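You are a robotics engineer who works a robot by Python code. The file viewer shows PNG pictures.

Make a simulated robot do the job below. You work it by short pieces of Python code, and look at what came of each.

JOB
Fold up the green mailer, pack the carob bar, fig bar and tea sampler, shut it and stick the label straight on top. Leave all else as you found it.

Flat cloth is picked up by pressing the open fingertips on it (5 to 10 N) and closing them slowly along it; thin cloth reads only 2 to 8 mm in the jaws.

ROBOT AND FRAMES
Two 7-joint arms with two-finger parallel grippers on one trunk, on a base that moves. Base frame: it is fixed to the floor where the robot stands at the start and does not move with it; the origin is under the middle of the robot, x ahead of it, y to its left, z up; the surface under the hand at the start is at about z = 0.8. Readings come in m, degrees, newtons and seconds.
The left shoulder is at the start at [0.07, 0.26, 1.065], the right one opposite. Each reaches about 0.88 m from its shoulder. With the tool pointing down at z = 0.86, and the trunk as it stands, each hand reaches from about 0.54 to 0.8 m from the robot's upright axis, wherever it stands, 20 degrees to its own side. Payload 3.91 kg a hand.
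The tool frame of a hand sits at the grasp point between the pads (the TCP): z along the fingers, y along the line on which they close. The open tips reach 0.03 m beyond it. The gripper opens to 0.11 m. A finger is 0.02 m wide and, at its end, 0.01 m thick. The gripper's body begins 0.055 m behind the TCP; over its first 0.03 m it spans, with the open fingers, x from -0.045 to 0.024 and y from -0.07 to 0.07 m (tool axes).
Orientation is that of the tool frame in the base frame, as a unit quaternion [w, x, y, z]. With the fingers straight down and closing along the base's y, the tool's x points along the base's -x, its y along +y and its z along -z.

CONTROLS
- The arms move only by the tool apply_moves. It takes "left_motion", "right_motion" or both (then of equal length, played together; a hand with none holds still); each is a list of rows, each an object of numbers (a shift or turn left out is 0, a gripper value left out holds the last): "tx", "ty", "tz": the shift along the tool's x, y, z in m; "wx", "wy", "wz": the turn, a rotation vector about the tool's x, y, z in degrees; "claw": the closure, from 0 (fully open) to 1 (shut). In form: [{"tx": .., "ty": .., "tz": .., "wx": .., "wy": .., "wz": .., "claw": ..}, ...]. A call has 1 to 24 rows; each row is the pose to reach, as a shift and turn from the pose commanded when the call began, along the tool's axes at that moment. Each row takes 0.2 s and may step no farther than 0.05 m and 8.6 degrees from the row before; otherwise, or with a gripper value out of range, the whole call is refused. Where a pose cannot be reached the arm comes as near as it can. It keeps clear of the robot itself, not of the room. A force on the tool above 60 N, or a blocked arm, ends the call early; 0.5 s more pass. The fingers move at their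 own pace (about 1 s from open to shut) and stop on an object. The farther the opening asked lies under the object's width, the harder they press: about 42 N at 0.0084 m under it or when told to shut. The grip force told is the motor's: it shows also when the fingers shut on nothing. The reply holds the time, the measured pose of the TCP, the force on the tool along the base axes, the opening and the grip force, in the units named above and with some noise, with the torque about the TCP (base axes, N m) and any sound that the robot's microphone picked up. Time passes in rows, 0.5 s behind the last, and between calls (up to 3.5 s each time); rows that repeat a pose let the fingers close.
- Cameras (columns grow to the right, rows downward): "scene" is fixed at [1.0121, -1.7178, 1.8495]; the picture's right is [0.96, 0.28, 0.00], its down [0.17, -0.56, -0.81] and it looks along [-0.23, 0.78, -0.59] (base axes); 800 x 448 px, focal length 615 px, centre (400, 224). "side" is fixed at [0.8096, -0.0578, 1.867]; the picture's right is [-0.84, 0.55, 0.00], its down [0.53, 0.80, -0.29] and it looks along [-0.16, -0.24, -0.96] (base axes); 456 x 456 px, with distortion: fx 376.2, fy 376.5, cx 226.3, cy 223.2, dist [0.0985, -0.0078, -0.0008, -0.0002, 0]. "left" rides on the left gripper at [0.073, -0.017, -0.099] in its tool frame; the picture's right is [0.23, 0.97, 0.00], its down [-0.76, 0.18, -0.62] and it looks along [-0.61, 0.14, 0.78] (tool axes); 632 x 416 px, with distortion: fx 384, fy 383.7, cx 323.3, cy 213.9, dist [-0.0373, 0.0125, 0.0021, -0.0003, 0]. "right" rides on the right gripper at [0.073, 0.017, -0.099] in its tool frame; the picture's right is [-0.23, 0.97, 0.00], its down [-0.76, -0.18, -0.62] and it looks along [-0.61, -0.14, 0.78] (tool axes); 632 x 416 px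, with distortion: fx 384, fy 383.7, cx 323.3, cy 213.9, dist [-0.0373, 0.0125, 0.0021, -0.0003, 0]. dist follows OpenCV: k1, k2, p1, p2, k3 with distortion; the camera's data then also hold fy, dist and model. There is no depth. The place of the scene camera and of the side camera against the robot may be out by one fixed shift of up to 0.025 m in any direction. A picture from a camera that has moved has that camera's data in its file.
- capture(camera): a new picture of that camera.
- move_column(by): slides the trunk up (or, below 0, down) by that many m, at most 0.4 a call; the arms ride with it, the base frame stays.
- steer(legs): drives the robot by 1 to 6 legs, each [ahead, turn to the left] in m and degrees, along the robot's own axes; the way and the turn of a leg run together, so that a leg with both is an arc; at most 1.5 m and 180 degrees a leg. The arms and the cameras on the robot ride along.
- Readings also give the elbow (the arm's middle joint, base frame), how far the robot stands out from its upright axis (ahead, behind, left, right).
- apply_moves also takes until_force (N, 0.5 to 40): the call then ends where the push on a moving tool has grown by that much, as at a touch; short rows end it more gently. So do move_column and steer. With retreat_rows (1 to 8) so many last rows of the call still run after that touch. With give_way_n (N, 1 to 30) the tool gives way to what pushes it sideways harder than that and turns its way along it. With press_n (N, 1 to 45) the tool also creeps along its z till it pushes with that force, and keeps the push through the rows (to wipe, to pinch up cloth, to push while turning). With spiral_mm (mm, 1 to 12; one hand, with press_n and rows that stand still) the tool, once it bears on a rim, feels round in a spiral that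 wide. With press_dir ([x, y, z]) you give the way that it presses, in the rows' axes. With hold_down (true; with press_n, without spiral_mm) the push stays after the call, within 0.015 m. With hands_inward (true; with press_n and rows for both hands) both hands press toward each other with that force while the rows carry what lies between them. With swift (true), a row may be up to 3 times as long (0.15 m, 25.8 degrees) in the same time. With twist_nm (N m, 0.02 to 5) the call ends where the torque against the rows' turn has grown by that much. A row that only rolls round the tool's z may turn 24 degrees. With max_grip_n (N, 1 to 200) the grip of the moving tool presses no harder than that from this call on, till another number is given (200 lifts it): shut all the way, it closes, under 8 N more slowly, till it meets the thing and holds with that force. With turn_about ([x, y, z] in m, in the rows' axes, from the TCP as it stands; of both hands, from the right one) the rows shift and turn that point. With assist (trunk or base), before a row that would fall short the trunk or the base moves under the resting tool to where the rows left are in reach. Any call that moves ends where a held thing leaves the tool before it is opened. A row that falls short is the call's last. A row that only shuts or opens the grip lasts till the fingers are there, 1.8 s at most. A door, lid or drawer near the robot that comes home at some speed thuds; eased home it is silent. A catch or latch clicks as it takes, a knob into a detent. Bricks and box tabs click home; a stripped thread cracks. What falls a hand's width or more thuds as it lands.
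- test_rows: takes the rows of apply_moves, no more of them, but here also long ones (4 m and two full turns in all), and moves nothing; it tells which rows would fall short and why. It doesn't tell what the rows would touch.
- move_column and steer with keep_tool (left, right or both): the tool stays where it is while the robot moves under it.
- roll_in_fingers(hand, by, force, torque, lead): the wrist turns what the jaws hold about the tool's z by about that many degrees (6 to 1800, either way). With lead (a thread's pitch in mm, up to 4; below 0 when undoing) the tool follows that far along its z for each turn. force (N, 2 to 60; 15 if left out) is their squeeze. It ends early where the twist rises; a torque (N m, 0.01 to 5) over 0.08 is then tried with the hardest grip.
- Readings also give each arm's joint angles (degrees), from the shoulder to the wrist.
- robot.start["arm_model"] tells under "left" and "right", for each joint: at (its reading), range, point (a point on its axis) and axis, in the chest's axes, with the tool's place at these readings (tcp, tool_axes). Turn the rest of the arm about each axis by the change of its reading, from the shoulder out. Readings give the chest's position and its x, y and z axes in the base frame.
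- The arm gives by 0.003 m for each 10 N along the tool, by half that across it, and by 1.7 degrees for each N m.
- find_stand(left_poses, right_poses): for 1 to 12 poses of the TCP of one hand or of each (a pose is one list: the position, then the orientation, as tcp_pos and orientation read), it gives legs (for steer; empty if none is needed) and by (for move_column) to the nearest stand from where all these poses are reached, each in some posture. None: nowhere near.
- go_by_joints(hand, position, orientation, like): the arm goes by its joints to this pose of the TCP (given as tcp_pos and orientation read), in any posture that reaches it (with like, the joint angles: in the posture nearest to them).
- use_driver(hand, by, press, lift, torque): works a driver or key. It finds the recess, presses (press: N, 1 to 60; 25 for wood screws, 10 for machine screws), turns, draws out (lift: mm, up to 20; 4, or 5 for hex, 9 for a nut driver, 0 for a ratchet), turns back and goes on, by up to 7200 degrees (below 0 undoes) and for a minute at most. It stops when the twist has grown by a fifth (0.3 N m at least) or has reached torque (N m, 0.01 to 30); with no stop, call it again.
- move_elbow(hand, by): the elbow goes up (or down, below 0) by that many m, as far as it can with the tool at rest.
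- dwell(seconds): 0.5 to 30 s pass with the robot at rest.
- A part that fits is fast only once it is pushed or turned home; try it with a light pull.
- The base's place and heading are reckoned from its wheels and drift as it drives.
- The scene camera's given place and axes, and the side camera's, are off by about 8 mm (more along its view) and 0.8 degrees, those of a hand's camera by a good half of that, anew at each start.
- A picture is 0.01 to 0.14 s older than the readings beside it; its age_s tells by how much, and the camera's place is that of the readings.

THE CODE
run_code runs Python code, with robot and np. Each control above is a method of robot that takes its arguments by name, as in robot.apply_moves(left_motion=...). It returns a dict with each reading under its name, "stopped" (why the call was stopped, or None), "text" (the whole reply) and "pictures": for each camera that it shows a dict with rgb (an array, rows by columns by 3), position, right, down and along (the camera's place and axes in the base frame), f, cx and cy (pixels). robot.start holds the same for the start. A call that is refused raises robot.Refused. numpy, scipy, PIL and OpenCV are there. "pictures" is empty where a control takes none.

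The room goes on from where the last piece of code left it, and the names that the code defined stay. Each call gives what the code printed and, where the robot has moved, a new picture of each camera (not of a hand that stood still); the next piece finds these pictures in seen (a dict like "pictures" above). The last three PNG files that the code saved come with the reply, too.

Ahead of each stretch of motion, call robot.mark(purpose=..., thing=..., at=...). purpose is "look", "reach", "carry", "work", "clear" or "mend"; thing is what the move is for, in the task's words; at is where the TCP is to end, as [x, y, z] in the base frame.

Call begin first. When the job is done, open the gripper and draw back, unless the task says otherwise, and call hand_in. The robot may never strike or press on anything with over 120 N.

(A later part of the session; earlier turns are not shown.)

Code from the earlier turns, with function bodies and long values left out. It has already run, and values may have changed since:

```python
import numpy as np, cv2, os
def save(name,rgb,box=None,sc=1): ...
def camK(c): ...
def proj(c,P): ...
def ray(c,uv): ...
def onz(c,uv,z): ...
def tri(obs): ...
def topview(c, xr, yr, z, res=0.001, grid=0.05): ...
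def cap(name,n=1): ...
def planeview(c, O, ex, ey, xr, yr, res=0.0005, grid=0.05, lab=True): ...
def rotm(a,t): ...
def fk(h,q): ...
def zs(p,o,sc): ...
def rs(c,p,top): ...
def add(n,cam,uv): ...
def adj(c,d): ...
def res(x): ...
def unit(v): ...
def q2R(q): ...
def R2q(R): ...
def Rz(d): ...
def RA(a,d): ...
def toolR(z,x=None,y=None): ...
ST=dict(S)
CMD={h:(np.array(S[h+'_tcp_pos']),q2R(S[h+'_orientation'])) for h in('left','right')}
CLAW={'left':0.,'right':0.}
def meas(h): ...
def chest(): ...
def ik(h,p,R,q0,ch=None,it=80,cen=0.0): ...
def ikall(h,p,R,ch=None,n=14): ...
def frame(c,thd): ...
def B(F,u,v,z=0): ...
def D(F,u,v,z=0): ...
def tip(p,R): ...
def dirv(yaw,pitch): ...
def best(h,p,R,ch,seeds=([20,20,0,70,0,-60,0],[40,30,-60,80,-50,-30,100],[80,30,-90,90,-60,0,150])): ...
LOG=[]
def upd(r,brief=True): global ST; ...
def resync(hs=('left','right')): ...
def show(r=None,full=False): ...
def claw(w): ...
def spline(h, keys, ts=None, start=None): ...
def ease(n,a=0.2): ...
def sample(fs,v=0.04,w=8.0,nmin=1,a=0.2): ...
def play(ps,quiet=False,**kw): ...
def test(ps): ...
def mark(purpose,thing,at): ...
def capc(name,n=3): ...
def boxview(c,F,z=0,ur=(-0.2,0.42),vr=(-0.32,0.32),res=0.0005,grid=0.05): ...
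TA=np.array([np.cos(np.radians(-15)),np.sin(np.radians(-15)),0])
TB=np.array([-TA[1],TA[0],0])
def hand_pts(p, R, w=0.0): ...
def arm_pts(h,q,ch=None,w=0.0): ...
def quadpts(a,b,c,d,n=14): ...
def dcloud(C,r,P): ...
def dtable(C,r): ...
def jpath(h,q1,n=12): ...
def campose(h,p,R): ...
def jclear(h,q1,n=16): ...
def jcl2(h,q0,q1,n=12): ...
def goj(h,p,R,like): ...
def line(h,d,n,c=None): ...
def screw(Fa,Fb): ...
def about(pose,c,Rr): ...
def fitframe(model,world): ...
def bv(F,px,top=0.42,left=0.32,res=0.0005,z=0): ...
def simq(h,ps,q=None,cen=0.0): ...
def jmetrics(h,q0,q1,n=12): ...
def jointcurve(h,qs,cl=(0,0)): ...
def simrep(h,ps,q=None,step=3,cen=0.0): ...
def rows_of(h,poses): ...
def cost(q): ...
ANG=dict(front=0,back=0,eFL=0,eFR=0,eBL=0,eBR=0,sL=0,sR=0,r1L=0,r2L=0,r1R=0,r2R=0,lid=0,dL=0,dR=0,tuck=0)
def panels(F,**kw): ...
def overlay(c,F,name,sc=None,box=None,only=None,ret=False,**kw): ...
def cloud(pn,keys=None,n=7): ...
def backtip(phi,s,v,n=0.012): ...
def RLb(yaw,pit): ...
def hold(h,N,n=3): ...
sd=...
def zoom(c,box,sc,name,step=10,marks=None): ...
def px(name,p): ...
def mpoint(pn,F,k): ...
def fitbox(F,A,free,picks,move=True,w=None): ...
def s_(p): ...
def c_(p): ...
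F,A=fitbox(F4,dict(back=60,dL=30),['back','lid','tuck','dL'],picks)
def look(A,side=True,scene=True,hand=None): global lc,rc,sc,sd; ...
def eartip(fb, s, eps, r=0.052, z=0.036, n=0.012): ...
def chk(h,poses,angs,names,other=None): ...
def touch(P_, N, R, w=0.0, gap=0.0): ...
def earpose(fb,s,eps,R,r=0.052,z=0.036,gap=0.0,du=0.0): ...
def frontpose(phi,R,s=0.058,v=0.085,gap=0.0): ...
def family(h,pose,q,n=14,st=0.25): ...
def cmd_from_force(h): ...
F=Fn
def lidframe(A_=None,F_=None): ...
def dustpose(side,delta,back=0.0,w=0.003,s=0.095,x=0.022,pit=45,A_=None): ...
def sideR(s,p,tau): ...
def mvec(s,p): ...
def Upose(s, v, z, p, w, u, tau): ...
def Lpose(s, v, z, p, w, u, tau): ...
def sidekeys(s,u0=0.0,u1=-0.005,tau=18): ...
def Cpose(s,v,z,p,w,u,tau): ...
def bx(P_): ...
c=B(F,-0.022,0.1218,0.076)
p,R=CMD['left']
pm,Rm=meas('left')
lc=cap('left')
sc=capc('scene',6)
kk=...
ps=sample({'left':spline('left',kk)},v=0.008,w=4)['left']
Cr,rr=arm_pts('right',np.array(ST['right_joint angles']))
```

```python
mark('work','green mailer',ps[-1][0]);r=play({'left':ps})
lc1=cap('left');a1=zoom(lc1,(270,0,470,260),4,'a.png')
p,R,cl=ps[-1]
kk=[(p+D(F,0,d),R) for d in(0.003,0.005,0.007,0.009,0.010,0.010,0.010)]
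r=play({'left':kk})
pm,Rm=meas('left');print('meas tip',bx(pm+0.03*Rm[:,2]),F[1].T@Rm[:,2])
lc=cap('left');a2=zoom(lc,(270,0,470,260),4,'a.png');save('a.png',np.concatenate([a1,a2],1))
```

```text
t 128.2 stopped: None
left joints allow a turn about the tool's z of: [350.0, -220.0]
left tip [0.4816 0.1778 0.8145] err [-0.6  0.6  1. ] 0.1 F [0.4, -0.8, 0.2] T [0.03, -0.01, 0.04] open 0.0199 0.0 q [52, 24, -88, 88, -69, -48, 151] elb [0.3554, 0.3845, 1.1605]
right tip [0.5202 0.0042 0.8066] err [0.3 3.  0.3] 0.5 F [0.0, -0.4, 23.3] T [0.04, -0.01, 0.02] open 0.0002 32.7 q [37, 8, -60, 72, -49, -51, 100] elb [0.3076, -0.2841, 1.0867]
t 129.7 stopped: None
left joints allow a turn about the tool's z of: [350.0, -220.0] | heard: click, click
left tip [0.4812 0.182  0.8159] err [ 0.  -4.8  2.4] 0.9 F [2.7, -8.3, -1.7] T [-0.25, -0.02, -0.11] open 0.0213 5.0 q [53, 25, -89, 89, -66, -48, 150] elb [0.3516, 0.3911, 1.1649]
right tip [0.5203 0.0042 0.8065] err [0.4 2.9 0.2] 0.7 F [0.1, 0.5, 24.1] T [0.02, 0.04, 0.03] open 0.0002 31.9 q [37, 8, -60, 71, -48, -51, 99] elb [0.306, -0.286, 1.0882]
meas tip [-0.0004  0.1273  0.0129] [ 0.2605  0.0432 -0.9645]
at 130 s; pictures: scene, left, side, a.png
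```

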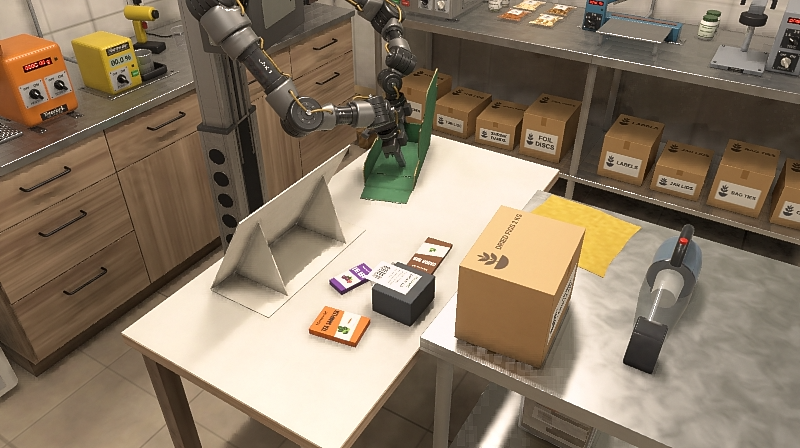

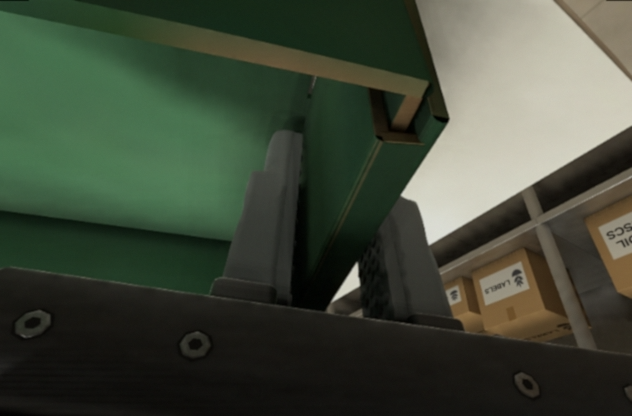

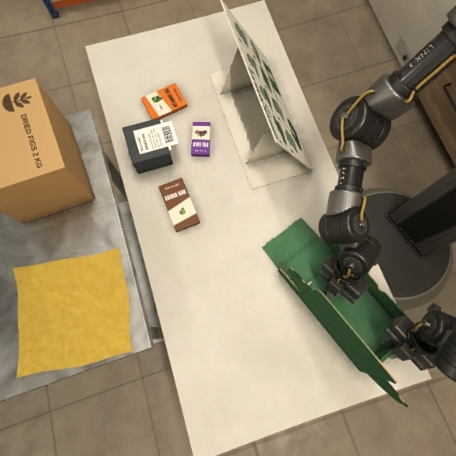

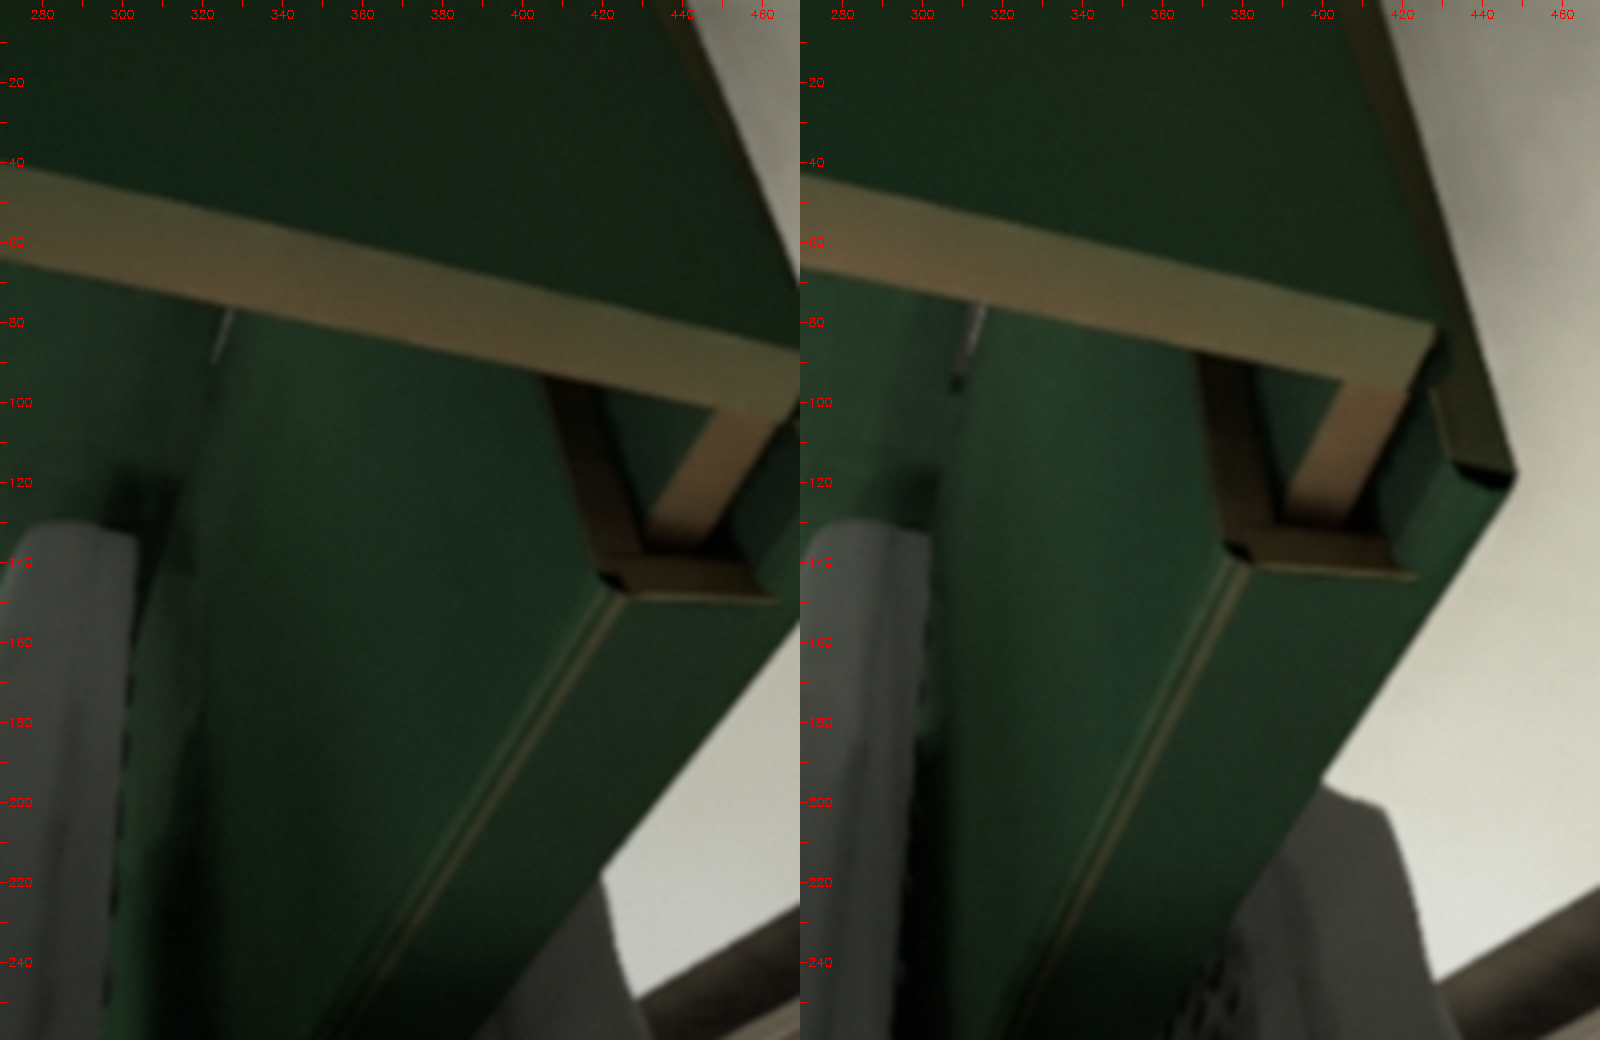

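```python
import inspect
print(A); print(F)
print(CMD); print(CLAW)
look(A,hand='left')
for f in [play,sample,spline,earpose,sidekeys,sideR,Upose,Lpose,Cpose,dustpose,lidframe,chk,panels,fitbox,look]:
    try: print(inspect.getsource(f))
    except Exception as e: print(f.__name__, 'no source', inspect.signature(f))
```

```text
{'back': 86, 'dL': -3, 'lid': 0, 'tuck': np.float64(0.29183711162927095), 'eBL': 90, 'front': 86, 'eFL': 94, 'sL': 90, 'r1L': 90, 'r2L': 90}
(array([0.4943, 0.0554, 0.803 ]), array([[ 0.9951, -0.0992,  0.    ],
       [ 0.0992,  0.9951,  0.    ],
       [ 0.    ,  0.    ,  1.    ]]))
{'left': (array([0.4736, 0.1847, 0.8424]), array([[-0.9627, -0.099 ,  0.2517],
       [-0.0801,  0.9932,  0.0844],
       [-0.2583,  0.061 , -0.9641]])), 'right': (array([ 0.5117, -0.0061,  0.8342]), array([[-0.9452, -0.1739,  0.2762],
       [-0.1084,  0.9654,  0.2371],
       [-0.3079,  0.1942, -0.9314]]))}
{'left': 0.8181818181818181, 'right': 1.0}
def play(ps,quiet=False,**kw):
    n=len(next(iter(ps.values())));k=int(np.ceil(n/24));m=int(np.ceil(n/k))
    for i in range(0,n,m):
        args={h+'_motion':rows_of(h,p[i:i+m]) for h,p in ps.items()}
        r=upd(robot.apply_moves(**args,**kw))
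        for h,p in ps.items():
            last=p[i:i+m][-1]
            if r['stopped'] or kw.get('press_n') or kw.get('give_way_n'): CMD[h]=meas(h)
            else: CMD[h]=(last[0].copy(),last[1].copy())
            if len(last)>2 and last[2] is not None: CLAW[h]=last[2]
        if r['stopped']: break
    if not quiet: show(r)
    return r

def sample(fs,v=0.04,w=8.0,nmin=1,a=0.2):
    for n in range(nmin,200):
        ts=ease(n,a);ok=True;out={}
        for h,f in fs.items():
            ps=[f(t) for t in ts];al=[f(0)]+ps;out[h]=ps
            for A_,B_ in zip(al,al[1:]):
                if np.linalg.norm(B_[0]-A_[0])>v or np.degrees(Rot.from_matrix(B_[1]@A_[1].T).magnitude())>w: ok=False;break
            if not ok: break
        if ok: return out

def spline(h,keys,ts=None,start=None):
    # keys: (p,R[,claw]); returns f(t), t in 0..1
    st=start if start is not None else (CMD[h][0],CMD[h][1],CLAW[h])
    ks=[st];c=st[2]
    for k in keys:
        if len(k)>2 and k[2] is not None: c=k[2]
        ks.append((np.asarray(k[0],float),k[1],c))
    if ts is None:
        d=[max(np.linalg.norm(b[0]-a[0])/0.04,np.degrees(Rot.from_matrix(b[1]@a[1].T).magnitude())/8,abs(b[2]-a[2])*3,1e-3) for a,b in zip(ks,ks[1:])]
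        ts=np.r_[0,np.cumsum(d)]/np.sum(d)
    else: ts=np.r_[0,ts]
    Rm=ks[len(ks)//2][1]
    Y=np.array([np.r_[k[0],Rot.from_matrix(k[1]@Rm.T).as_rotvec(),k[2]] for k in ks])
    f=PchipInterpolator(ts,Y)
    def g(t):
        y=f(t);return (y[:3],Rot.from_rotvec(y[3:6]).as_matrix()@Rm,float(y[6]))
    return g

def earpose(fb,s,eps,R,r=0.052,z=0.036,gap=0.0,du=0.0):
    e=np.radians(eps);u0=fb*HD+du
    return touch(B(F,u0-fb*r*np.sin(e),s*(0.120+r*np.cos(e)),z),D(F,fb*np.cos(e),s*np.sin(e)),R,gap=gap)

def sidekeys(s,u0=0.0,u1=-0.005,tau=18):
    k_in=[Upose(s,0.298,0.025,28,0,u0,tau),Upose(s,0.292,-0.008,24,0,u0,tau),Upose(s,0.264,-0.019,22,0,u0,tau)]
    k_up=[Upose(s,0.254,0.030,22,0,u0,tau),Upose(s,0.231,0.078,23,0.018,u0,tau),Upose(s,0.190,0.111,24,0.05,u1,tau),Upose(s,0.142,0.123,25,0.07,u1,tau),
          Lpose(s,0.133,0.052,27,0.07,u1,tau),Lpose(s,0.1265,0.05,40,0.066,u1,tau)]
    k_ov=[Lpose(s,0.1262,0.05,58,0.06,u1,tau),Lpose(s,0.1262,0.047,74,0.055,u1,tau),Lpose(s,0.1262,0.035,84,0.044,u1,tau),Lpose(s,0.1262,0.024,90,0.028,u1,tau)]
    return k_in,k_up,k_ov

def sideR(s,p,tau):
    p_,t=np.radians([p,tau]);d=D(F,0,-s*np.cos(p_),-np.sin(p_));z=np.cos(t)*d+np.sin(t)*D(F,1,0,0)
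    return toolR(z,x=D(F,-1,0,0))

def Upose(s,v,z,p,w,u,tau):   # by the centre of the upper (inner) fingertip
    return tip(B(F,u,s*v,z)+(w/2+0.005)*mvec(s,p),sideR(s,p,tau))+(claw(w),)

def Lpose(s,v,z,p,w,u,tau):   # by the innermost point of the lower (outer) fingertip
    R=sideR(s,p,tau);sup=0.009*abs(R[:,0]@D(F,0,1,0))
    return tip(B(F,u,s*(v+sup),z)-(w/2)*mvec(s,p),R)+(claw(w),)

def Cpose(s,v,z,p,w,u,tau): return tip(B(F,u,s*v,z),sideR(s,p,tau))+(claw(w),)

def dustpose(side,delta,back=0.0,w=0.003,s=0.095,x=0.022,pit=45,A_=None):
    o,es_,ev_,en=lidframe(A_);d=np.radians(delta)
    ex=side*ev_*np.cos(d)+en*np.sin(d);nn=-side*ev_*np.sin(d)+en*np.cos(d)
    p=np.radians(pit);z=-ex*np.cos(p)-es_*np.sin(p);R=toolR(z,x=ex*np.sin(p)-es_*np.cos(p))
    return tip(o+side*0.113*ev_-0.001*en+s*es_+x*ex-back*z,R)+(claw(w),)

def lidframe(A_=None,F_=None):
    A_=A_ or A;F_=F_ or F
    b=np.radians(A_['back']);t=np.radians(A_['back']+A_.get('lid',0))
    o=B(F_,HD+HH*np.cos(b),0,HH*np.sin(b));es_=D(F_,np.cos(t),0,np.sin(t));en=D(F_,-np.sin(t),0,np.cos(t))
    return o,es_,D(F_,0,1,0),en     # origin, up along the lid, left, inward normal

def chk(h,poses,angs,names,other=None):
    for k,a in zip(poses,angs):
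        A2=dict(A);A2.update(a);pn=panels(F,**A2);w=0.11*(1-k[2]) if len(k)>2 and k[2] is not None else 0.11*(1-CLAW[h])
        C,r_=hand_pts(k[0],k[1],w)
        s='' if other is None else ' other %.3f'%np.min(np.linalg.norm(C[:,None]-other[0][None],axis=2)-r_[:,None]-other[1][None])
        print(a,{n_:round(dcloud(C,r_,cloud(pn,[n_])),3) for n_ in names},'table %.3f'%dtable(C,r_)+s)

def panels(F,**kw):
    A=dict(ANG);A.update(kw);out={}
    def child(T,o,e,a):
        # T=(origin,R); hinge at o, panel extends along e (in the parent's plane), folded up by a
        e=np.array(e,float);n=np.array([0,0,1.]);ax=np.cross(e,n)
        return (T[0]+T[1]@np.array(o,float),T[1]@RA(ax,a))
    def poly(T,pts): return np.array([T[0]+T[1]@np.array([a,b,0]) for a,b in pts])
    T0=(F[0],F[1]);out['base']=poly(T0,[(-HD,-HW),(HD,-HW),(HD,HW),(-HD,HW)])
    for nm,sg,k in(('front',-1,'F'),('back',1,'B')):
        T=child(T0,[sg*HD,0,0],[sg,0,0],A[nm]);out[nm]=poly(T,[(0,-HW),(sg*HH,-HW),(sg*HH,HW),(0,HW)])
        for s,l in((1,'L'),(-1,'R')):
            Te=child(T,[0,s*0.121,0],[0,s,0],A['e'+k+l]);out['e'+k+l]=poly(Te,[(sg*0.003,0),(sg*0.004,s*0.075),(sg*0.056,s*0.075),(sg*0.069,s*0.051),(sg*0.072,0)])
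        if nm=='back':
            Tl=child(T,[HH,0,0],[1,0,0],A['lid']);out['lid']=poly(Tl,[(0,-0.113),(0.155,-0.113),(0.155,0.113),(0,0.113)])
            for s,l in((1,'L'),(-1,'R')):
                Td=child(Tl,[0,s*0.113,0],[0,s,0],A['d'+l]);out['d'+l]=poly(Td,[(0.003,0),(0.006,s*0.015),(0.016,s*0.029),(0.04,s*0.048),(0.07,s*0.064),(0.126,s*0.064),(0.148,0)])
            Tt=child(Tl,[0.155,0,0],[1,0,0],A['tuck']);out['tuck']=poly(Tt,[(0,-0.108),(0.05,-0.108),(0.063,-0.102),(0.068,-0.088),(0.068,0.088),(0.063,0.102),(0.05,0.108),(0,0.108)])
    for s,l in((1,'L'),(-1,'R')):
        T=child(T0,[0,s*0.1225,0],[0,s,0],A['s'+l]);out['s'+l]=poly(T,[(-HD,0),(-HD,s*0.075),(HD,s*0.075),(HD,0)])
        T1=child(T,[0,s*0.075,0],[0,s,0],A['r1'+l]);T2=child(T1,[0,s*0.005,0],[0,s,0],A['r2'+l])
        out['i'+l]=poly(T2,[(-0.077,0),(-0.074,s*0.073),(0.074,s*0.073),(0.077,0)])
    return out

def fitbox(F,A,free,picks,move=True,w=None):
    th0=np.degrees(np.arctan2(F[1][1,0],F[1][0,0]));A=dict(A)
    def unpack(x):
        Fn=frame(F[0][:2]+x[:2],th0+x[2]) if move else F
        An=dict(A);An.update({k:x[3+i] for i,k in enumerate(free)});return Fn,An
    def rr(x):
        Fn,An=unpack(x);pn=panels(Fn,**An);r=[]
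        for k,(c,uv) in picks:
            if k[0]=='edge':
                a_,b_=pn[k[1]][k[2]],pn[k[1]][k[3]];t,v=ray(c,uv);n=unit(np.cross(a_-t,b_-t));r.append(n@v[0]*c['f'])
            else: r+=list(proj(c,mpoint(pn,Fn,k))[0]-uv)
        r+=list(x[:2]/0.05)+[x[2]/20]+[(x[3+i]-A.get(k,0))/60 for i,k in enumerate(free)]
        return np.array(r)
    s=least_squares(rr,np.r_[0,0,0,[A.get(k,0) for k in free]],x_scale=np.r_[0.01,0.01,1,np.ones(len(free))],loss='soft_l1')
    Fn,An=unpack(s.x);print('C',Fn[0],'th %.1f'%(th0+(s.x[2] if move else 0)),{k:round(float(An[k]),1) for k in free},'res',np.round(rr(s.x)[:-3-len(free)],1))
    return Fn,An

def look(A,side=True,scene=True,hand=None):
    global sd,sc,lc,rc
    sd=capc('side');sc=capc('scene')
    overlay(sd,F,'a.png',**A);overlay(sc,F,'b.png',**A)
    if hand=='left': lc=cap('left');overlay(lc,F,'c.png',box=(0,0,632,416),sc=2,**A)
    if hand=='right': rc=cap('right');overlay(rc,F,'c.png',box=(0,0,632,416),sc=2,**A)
at 130 s; pictures: a.png, b.png, c.png
```

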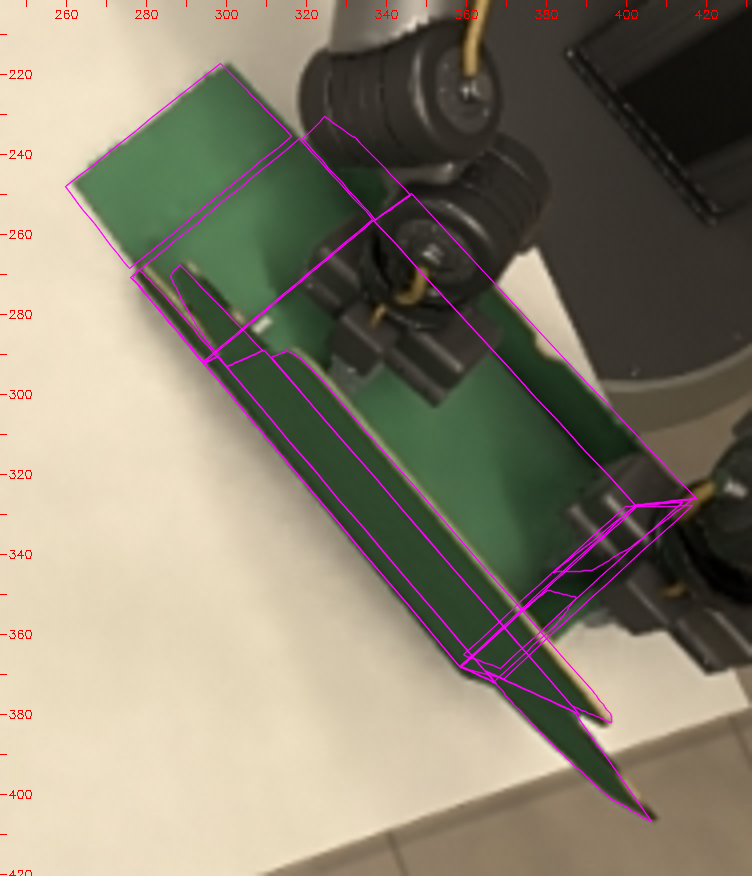

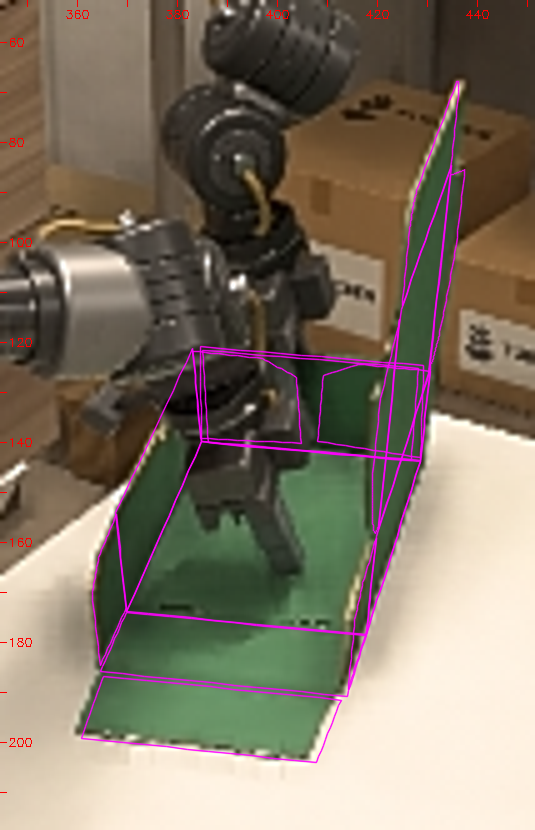

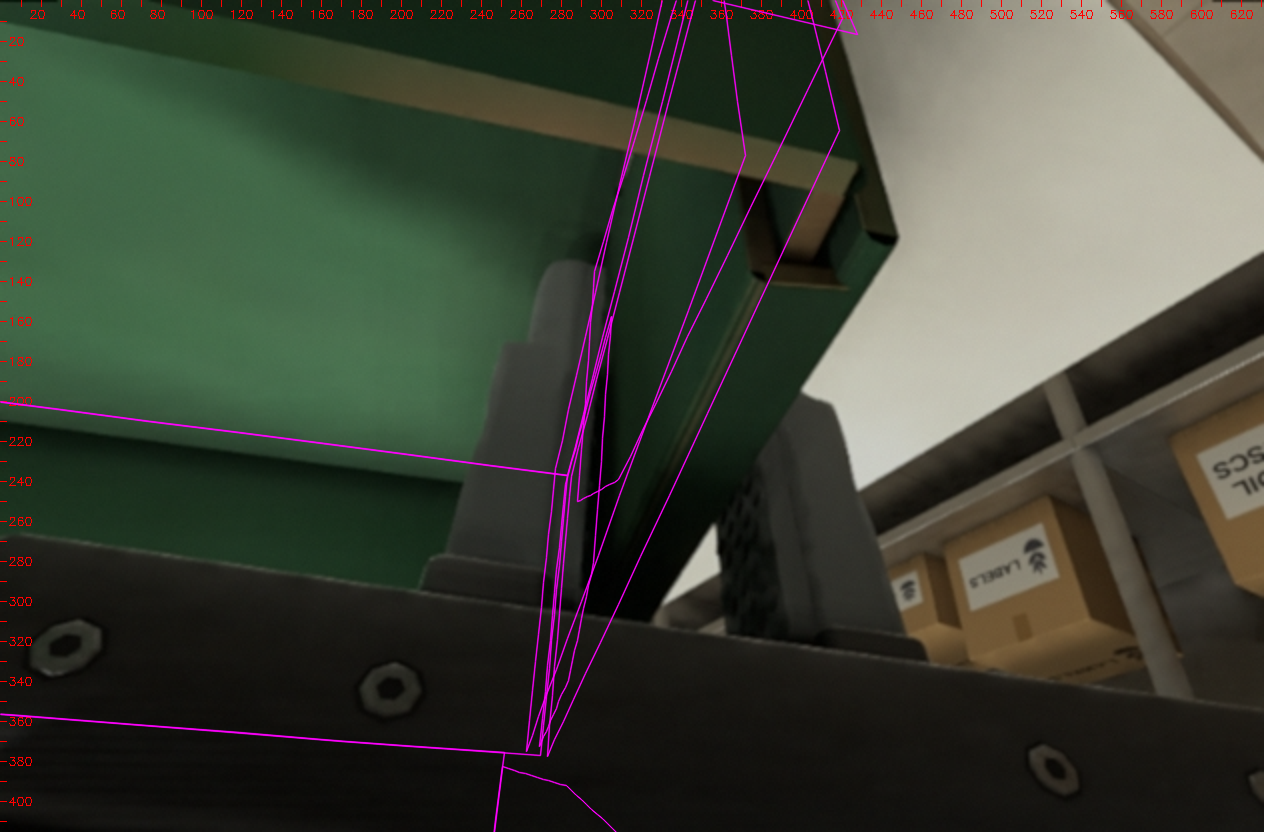

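```python
print(TA,TB,ANG)
from PIL import Image
Image.fromarray(sc['rgb']).resize((1600,896),Image.LANCZOS).save('b.png')
Image.fromarray(sd['rgb']).resize((1140,1140),Image.LANCZOS).save('a.png')
```

```text
[ 0.9659 -0.2588  0.    ] [0.2588 0.9659 0.    ] {'front': 0, 'back': 0, 'eFL': 0, 'eFR': 0, 'eBL': 0, 'eBR': 0, 'sL': 0, 'sR': 0, 'r1L': 0, 'r2L': 0, 'r1R': 0, 'r2R': 0, 'lid': 0, 'dL': 0, 'dR': 0, 'tuck': 0}
at 130 s; pictures: b.png, a.png
```

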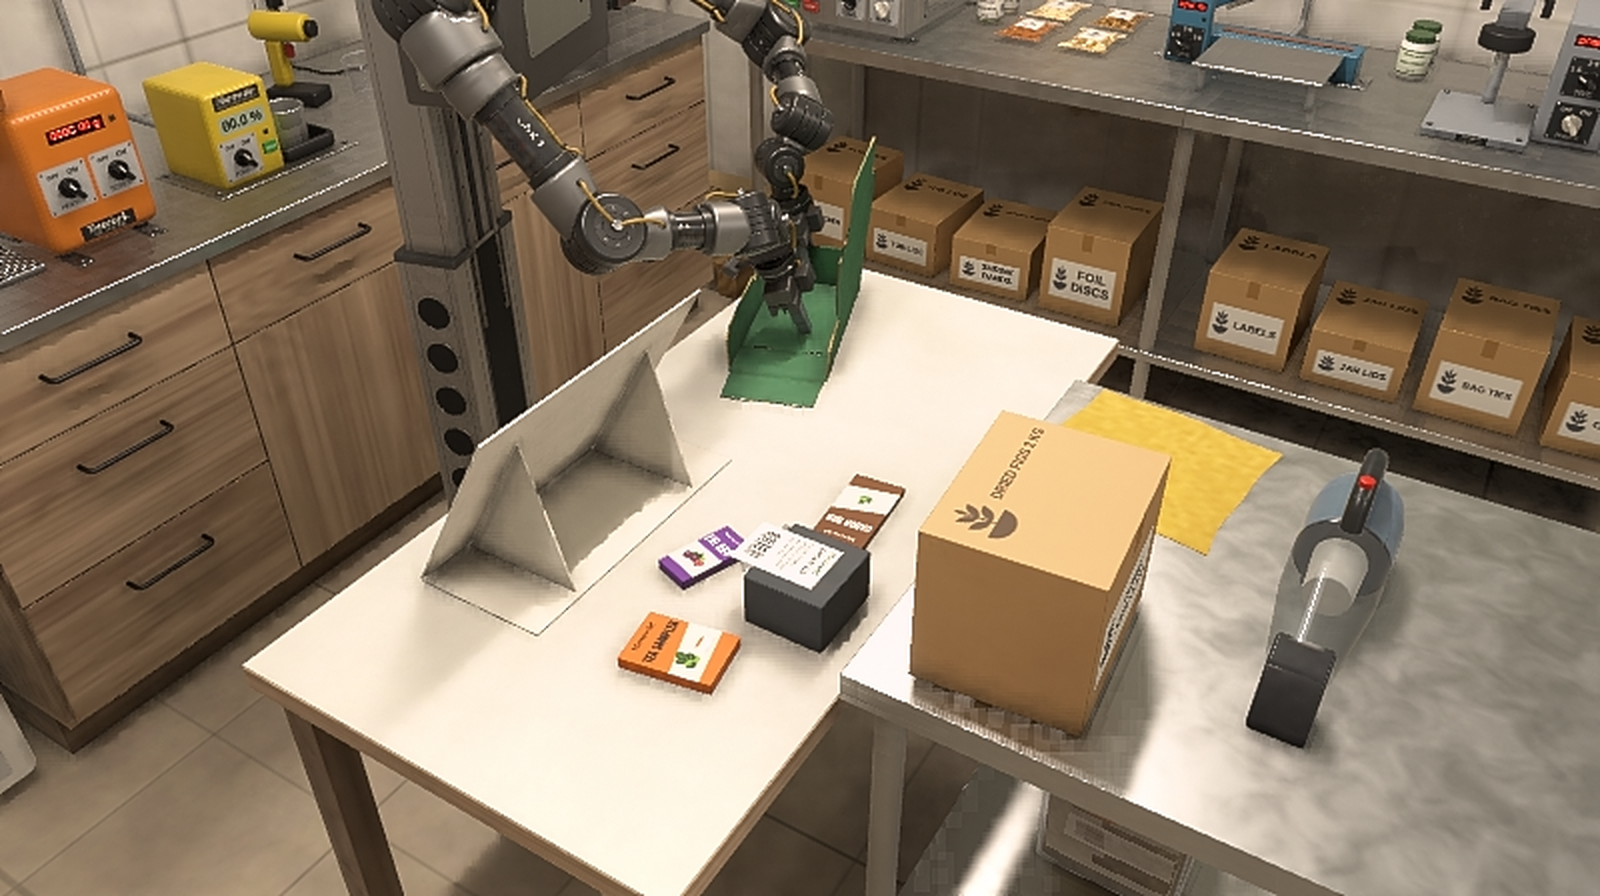

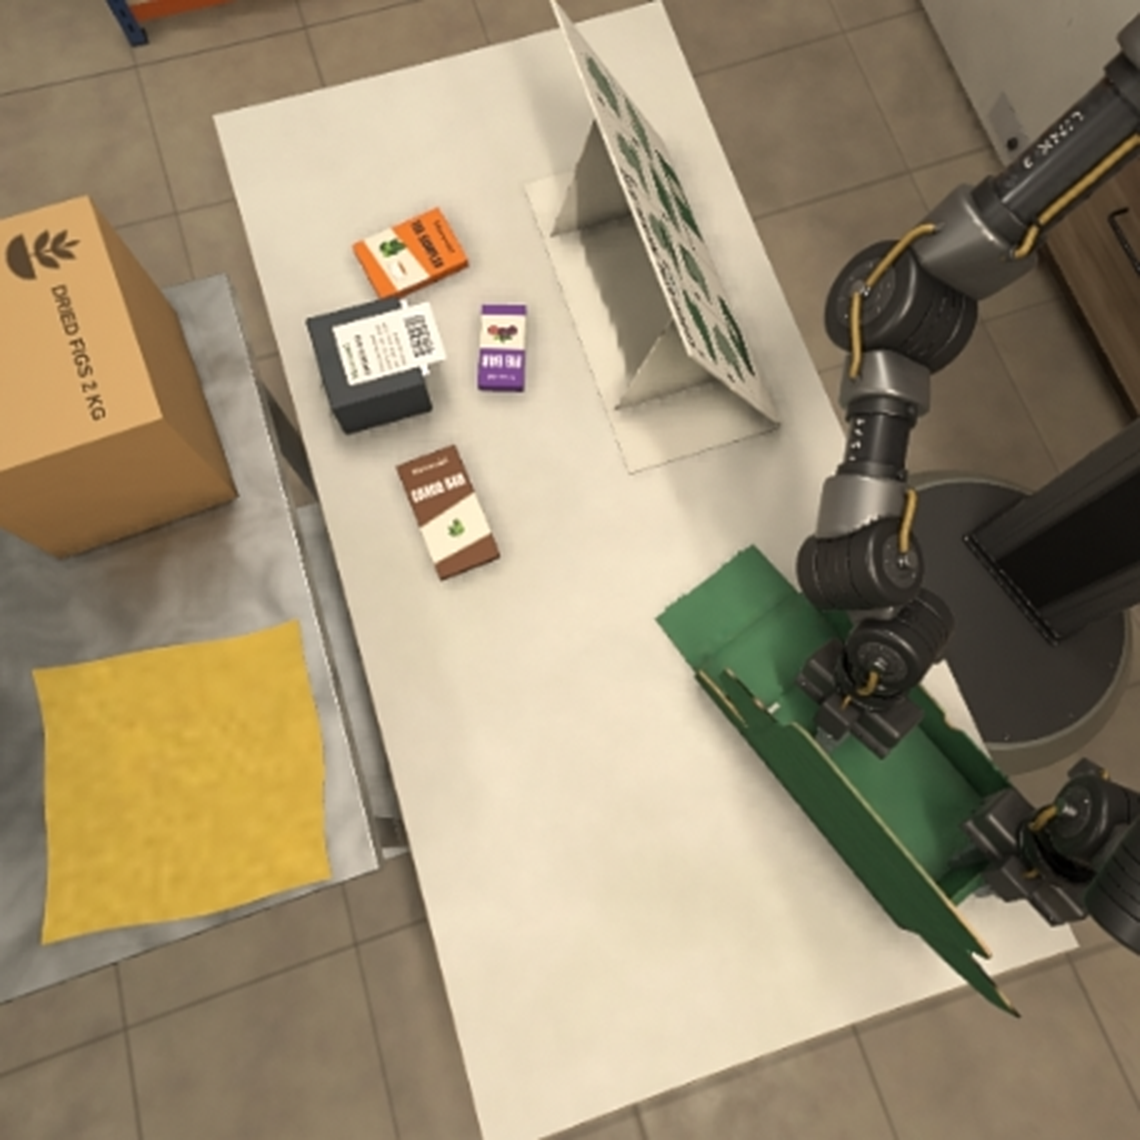

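```python
for r in LOG[-34:]:
    if 'left_tcp_pos' not in r: continue
    p=np.array(r['left_tcp_pos']);R=q2R(r['left_orientation'])
    print(r.get('clock'),'tipbox',bx(p+0.03*R[:,2]).round(3),'z',(F[1].T@R[:,2]).round(2),'x',(F[1].T@R[:,0]).round(2),'w',r['left_opening'],'F',r['left_contact_force'],'q',np.round(r['left_joint angles']).astype(int).tolist(),'el',np.round(r['left_elbow'],2),'ch %.3f'%r['chest position'][2],r['stopped'] and r['stopped'][:25])
print(ST['text'])
```

```text
39.3 tipbox [0.006 0.131 0.006] z [ 0.55  0.14 -0.82] x [-0.8  -0.2  -0.57] w 0.1099 F [2.9, -1.3, 12.1] q [22, 28, -57, 110, -18, -91, 95] el [0.22 0.41 0.98] ch 1.300 None
43.4 tipbox [0.006 0.131 0.006] z [ 0.55  0.14 -0.82] x [-0.8  -0.2  -0.57] w 0.11 F [-0.1, 0.0, 1.6] q [22, 28, -57, 110, -18, -91, 96] el [0.22 0.41 0.99] ch 1.300 stopped in row 9 (right h
45.9 tipbox [-0.013  0.141  0.006] z [ 0.48  0.32 -0.82] x [-0.68 -0.45 -0.57] w 0.11 F [4.4, 1.6, 9.6] q [24, 24, -60, 108, -12, -104, 108] el [0.23 0.39 0.98] ch 1.300 None
46.6 tipbox [-0.013  0.141  0.006] z [ 0.48  0.32 -0.82] x [-0.68 -0.45 -0.58] w 0.11 F [5.3, 0.9, 8.1] q [24, 24, -60, 108, -12, -104, 108] el [0.23 0.39 0.98] ch 1.300 None
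51.9 tipbox [ 0.212  0.193 -0.022] z [ 0.48 -0.75 -0.45] x [-0.25  0.38 -0.89] w 0.0 F [-0.1, 0.7, -0.1] q [48, 23, -53, 19, -41, 36, 16] el [0.35 0.39 1.08] ch 1.300 None
55.6 tipbox [0.134 0.126 0.111] z [ 0.26 -0.94 -0.21] x [-0.05  0.2  -0.98] w 0.0 F [1.3, 2.9, -2.4] q [34, 32, -28, 62, -60, 26, 16] el [0.28 0.45 1.05] ch 1.301 None
58.0 tipbox [0.193 0.13  0.049] z [ 0.22 -0.95 -0.2 ] x [-0.04  0.2  -0.98] w 0.0 F [-0.2, -0.3, -0.1] q [55, 18, -83, 12, -21, 73, 36] el [0.37 0.35 1.09] ch 1.301 None
58.9 tipbox [0.192 0.131 0.051] z [ 0.22 -0.95 -0.2 ] x [-0.04  0.2  -0.98] w 0.0 F [-0.2, -0.1, -0.1] q [55, 18, -83, 12, -21, 73, 36] el [0.38 0.35 1.09] ch 1.302 None
63.5 tipbox [0.078 0.095 0.132] z [ 0.05 -0.99 -0.14] x [-0.    0.14 -0.99] w 0.0 F [1.1, -0.8, -0.1] q [44, 42, -64, 73, -32, 45, 34] el [0.29 0.49 1.1 ] ch 1.301 None
66.9 tipbox [0.109 0.097 0.127] z [ 0.04 -0.99 -0.14] x [-0.    0.14 -0.99] w 0.0 F [0.0, 0.0, -0.8] q [49, 38, -67, 63, -35, 50, 32] el [0.31 0.47 1.1 ] ch 1.301 None
68.1 tipbox [0.144 0.101 0.114] z [ 0.08 -0.99 -0.14] x [-0.01  0.14 -0.99] w 0.0 F [1.1, 0.4, 0.6] q [53, 32, -72, 48, -34, 58, 30] el [0.34 0.44 1.11] ch 1.301 None
72.1 tipbox [0.109 0.094 0.083] z [ 0.   -0.97 -0.24] x [-0.    0.24 -0.97] w 0.0 F [-0.2, 0.6, -0.8] q [52, 34, -74, 54, -38, 52, 26] el [0.33 0.45 1.1 ] ch 1.301 None
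77.4 tipbox [0.033 0.146 0.036] z [ 0.48 -0.7  -0.53] x [-0.29  0.44 -0.85] w 0.0 F [-0.4, 0.3, -0.6] q [26, 53, -63, 102, -12, -7, 48] el [0.19 0.55 1.08] ch 1.302 None
81.5 tipbox [-0.146  0.088 -0.023] z [ 0.81 -0.46 -0.37] x [-0.32  0.19 -0.93] w 0.0 F [0.2, -0.2, 0.5] q [-13, 33, -65, 108, 41, -10, 13] el [0.01 0.44 0.97] ch 1.301 None
82.4 tipbox [-0.147  0.087 -0.023] z [ 0.81 -0.46 -0.37] x [-0.32  0.19 -0.93] w 0.0 F [-0.8, -1.0, 0.0] q [-13, 33, -65, 108, 41, -10, 13] el [0.01 0.44 0.97] ch 1.301 None
87.6 tipbox [-0.111  0.092  0.052] z [ 0.72 -0.41 -0.55] x [-0.48  0.28 -0.83] w 0.0 F [-0.4, 0.0, -1.0] q [-6, 36, -62, 129, 40, -44, 6] el [0.05 0.46 0.98] ch 1.301 None
90.8 tipbox [-0.1    0.166  0.038] z [ 0.69 -0.49 -0.53] x [-0.44  0.31 -0.85] w 0.0 F [0.7, 1.3, 0.6] q [-1, 55, -65, 125, 27, -29, 30] el [0.08 0.55 1.06] ch 1.301 None
95.2 tipbox [-0.036  0.144  0.036] z [ 0.18 -0.83 -0.53] x [-0.12  0.51 -0.85] w 0.0 F [0.4, 0.5, 0.8] q [32, 56, -69, 101, -23, 11, 39] el [0.2  0.56 1.11] ch 1.301 None
99.0 tipbox [0.079 0.131 0.168] z [ 0.39 -0.55 -0.74] x [-0.49  0.55 -0.67] w 0.0218 F [0.0, -0.3, 0.2] q [56, 51, -63, 112, -52, -20, 88] el [0.3  0.53 1.17] ch 1.301 None
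103.4 tipbox [0.091 0.137 0.169] z [ 0.05 -0.7  -0.71] x [-0.15  0.7  -0.7 ] w 0.0301 F [0.1, -0.6, 0.0] q [66, 47, -71, 90, -57, 14, 55] el [0.33 0.51 1.2 ] ch 1.301 None
106.7 tipbox [0.051 0.247 0.156] z [ 0.22 -0.71 -0.67] x [-0.92  0.08 -0.38] w 0.0002 F [0.2, 0.6, -0.1] q [48, 65, -59, 101, -48, 13, 111] el [0.22 0.59 1.19] ch 1.301 None
109.7 tipbox [-0.002  0.266 -0.024] z [ 0.31 -0.88 -0.36] x [-0.95 -0.29 -0.11] w 0.0002 F [0.2, 0.2, 0.5] q [21, 54, -60, 71, -18, 42, 112] el [0.17 0.55 1.08] ch 1.300 None
114.1 tipbox [-0.005  0.106  0.077] z [ 0.31 -0.73 -0.6 ] x [-0.95 -0.24 -0.2 ] w 0.0669 F [1.4, 0.6, 3.4] q [32, 52, -60, 111, -30, -12, 128] el [0.22 0.55 1.09] ch 1.301 None
117.5 tipbox [0.    0.112 0.027] z [ 0.42 -0.06 -0.9 ] x [-0.91 -0.03 -0.42] w 0.0303 F [0.6, -2.2, 1.4] q [58, 29, -86, 110, -79, -55, 170] el [0.37 0.42 1.11] ch 1.300 None
118.9 tipbox [0.    0.112 0.027] z [ 0.47 -0.03 -0.88] x [-0.88 -0.   -0.47] w 0.0235 F [-4.9, -14.2, 18.3] q [56, 27, -86, 110, -83, -59, 172] el [0.37 0.41 1.11] ch 1.302 None
119.2 tipbox [0.    0.112 0.027] z [ 0.47 -0.03 -0.88] x [-0.88 -0.   -0.47] w 0.0235 F [-4.2, -14.5, 17.7] q [56, 27, -86, 110, -83, -59, 172] el [0.37 0.41 1.11] ch 1.302 None
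120.4 tipbox [0.001 0.115 0.028] z [ 0.46 -0.06 -0.88] x [-0.89 -0.02 -0.46] w 0.0204 F [-0.5, -7.0, -2.4] q [58, 29, -89, 111, -76, -58, 170] el [0.36 0.42 1.12] ch 1.301 None
121.5 tipbox [0.003 0.119 0.028] z [ 0.47 -0.06 -0.88] x [-0.89 -0.02 -0.47] w 0.0145 F [-0.6, -4.0, 1.1] q [58, 30, -89, 111, -76, -58, 169] el [0.36 0.42 1.12] ch 1.301 None
123.3 tipbox [0.002 0.12  0.029] z [ 0.47 -0.06 -0.88] x [-0.88 -0.01 -0.47] w 0.0117 F [0.5, -1.5, 4.0] q [53, 31, -97, 101, -44, -60, 143] el [0.34 0.43 1.17] ch 1.379 None
124.8 tipbox [0.002 0.122 0.029] z [ 0.47 -0.   -0.88] x [-0.88  0.02 -0.47] w 0.0088 F [0.6, -0.6, -0.9] q [52, 28, -95, 100, -53, -62, 147] el [0.34 0.42 1.16] ch 1.379 None
125.8 tipbox [0.002 0.121 0.03 ] z [ 0.47  0.02 -0.88] x [-0.88  0.03 -0.47] w 0.0089 F [-0.5, -3.7, -1.6] q [52, 28, -94, 99, -57, -63, 149] el [0.34 0.41 1.16] ch 1.379 None
126.9 tipbox [0.004 0.122 0.027] z [ 0.46  0.02 -0.89] x [-0.89  0.02 -0.46] w 0.0159 F [0.0, 0.2, 0.4] q [52, 28, -93, 98, -57, -62, 149] el [0.34 0.41 1.16] ch 1.379 None
128.2 tipbox [-0.001  0.123  0.011] z [ 0.26  0.06 -0.96] x [-0.97  0.02 -0.26] w 0.0199 F [0.4, -0.8, 0.2] q [52, 24, -88, 88, -69, -48, 151] el [0.36 0.38 1.16] ch 1.379 None
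129.7 tipbox [-0.     0.127  0.013] z [ 0.26  0.04 -0.96] x [-0.97  0.02 -0.26] w 0.0213 F [2.7, -8.3, -1.7] q [53, 25, -89, 89, -66, -48, 150] el [0.35 0.39 1.16] ch 1.380 None
clock: 129.7
left_tcp_pos: [0.4736, 0.1799, 0.8448]
left_orientation: [0.13, -0.044, 0.99, 0.029]
left_contact_force: [2.7, -8.3, -1.7]
left_mean force: [2.67, -9.78, -2.38]
left_torque: [-0.25, -0.02, -0.11]
left_opening: 0.0213
left_finger_force: 5.0
left_joint angles: [52.6, 25.1, -88.9, 89.3, -66.4, -47.5, 149.7]
left_elbow: [0.3516, 0.3911, 1.1649]
right_tcp_pos: [0.5121, -0.0032, 0.8344]
right_orientation: [0.147, -0.07, 0.98, 0.115]
right_contact_force: [0.1, 0.5, 24.1]
right_mean force: [-1.01, 1.36, 23.71]
right_still pressing with: 24
right_torque: [0.02, 0.04, 0.03]
right_opening: 0.0002
right_finger_force: 31.9
right_joint angles: [36.7, 7.8, -60.4, 71.4, -48.5, -50.7, 99.2]
right_elbow: [0.306, -0.286, 1.0882]
left joints allow a turn about the tool's z of: [350.0, -220.0]
trunk travel left (down, up): [-0.891, 0.049]
robot x, y, heading: [0.0023, 0.0003, 0.3]
stands out: [0.542, 0.284, 0.459, 0.367]
chest position: [-0.0023, -0.0009, 1.3803]
chest axes: [[1.0, -0.0005, 0.0016], [0.0005, 1.0, 0.0009], [-0.0016, -0.0009, 1.0]]
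heard: click, click
at 130 s; pictures: none, as the robot has not moved
```

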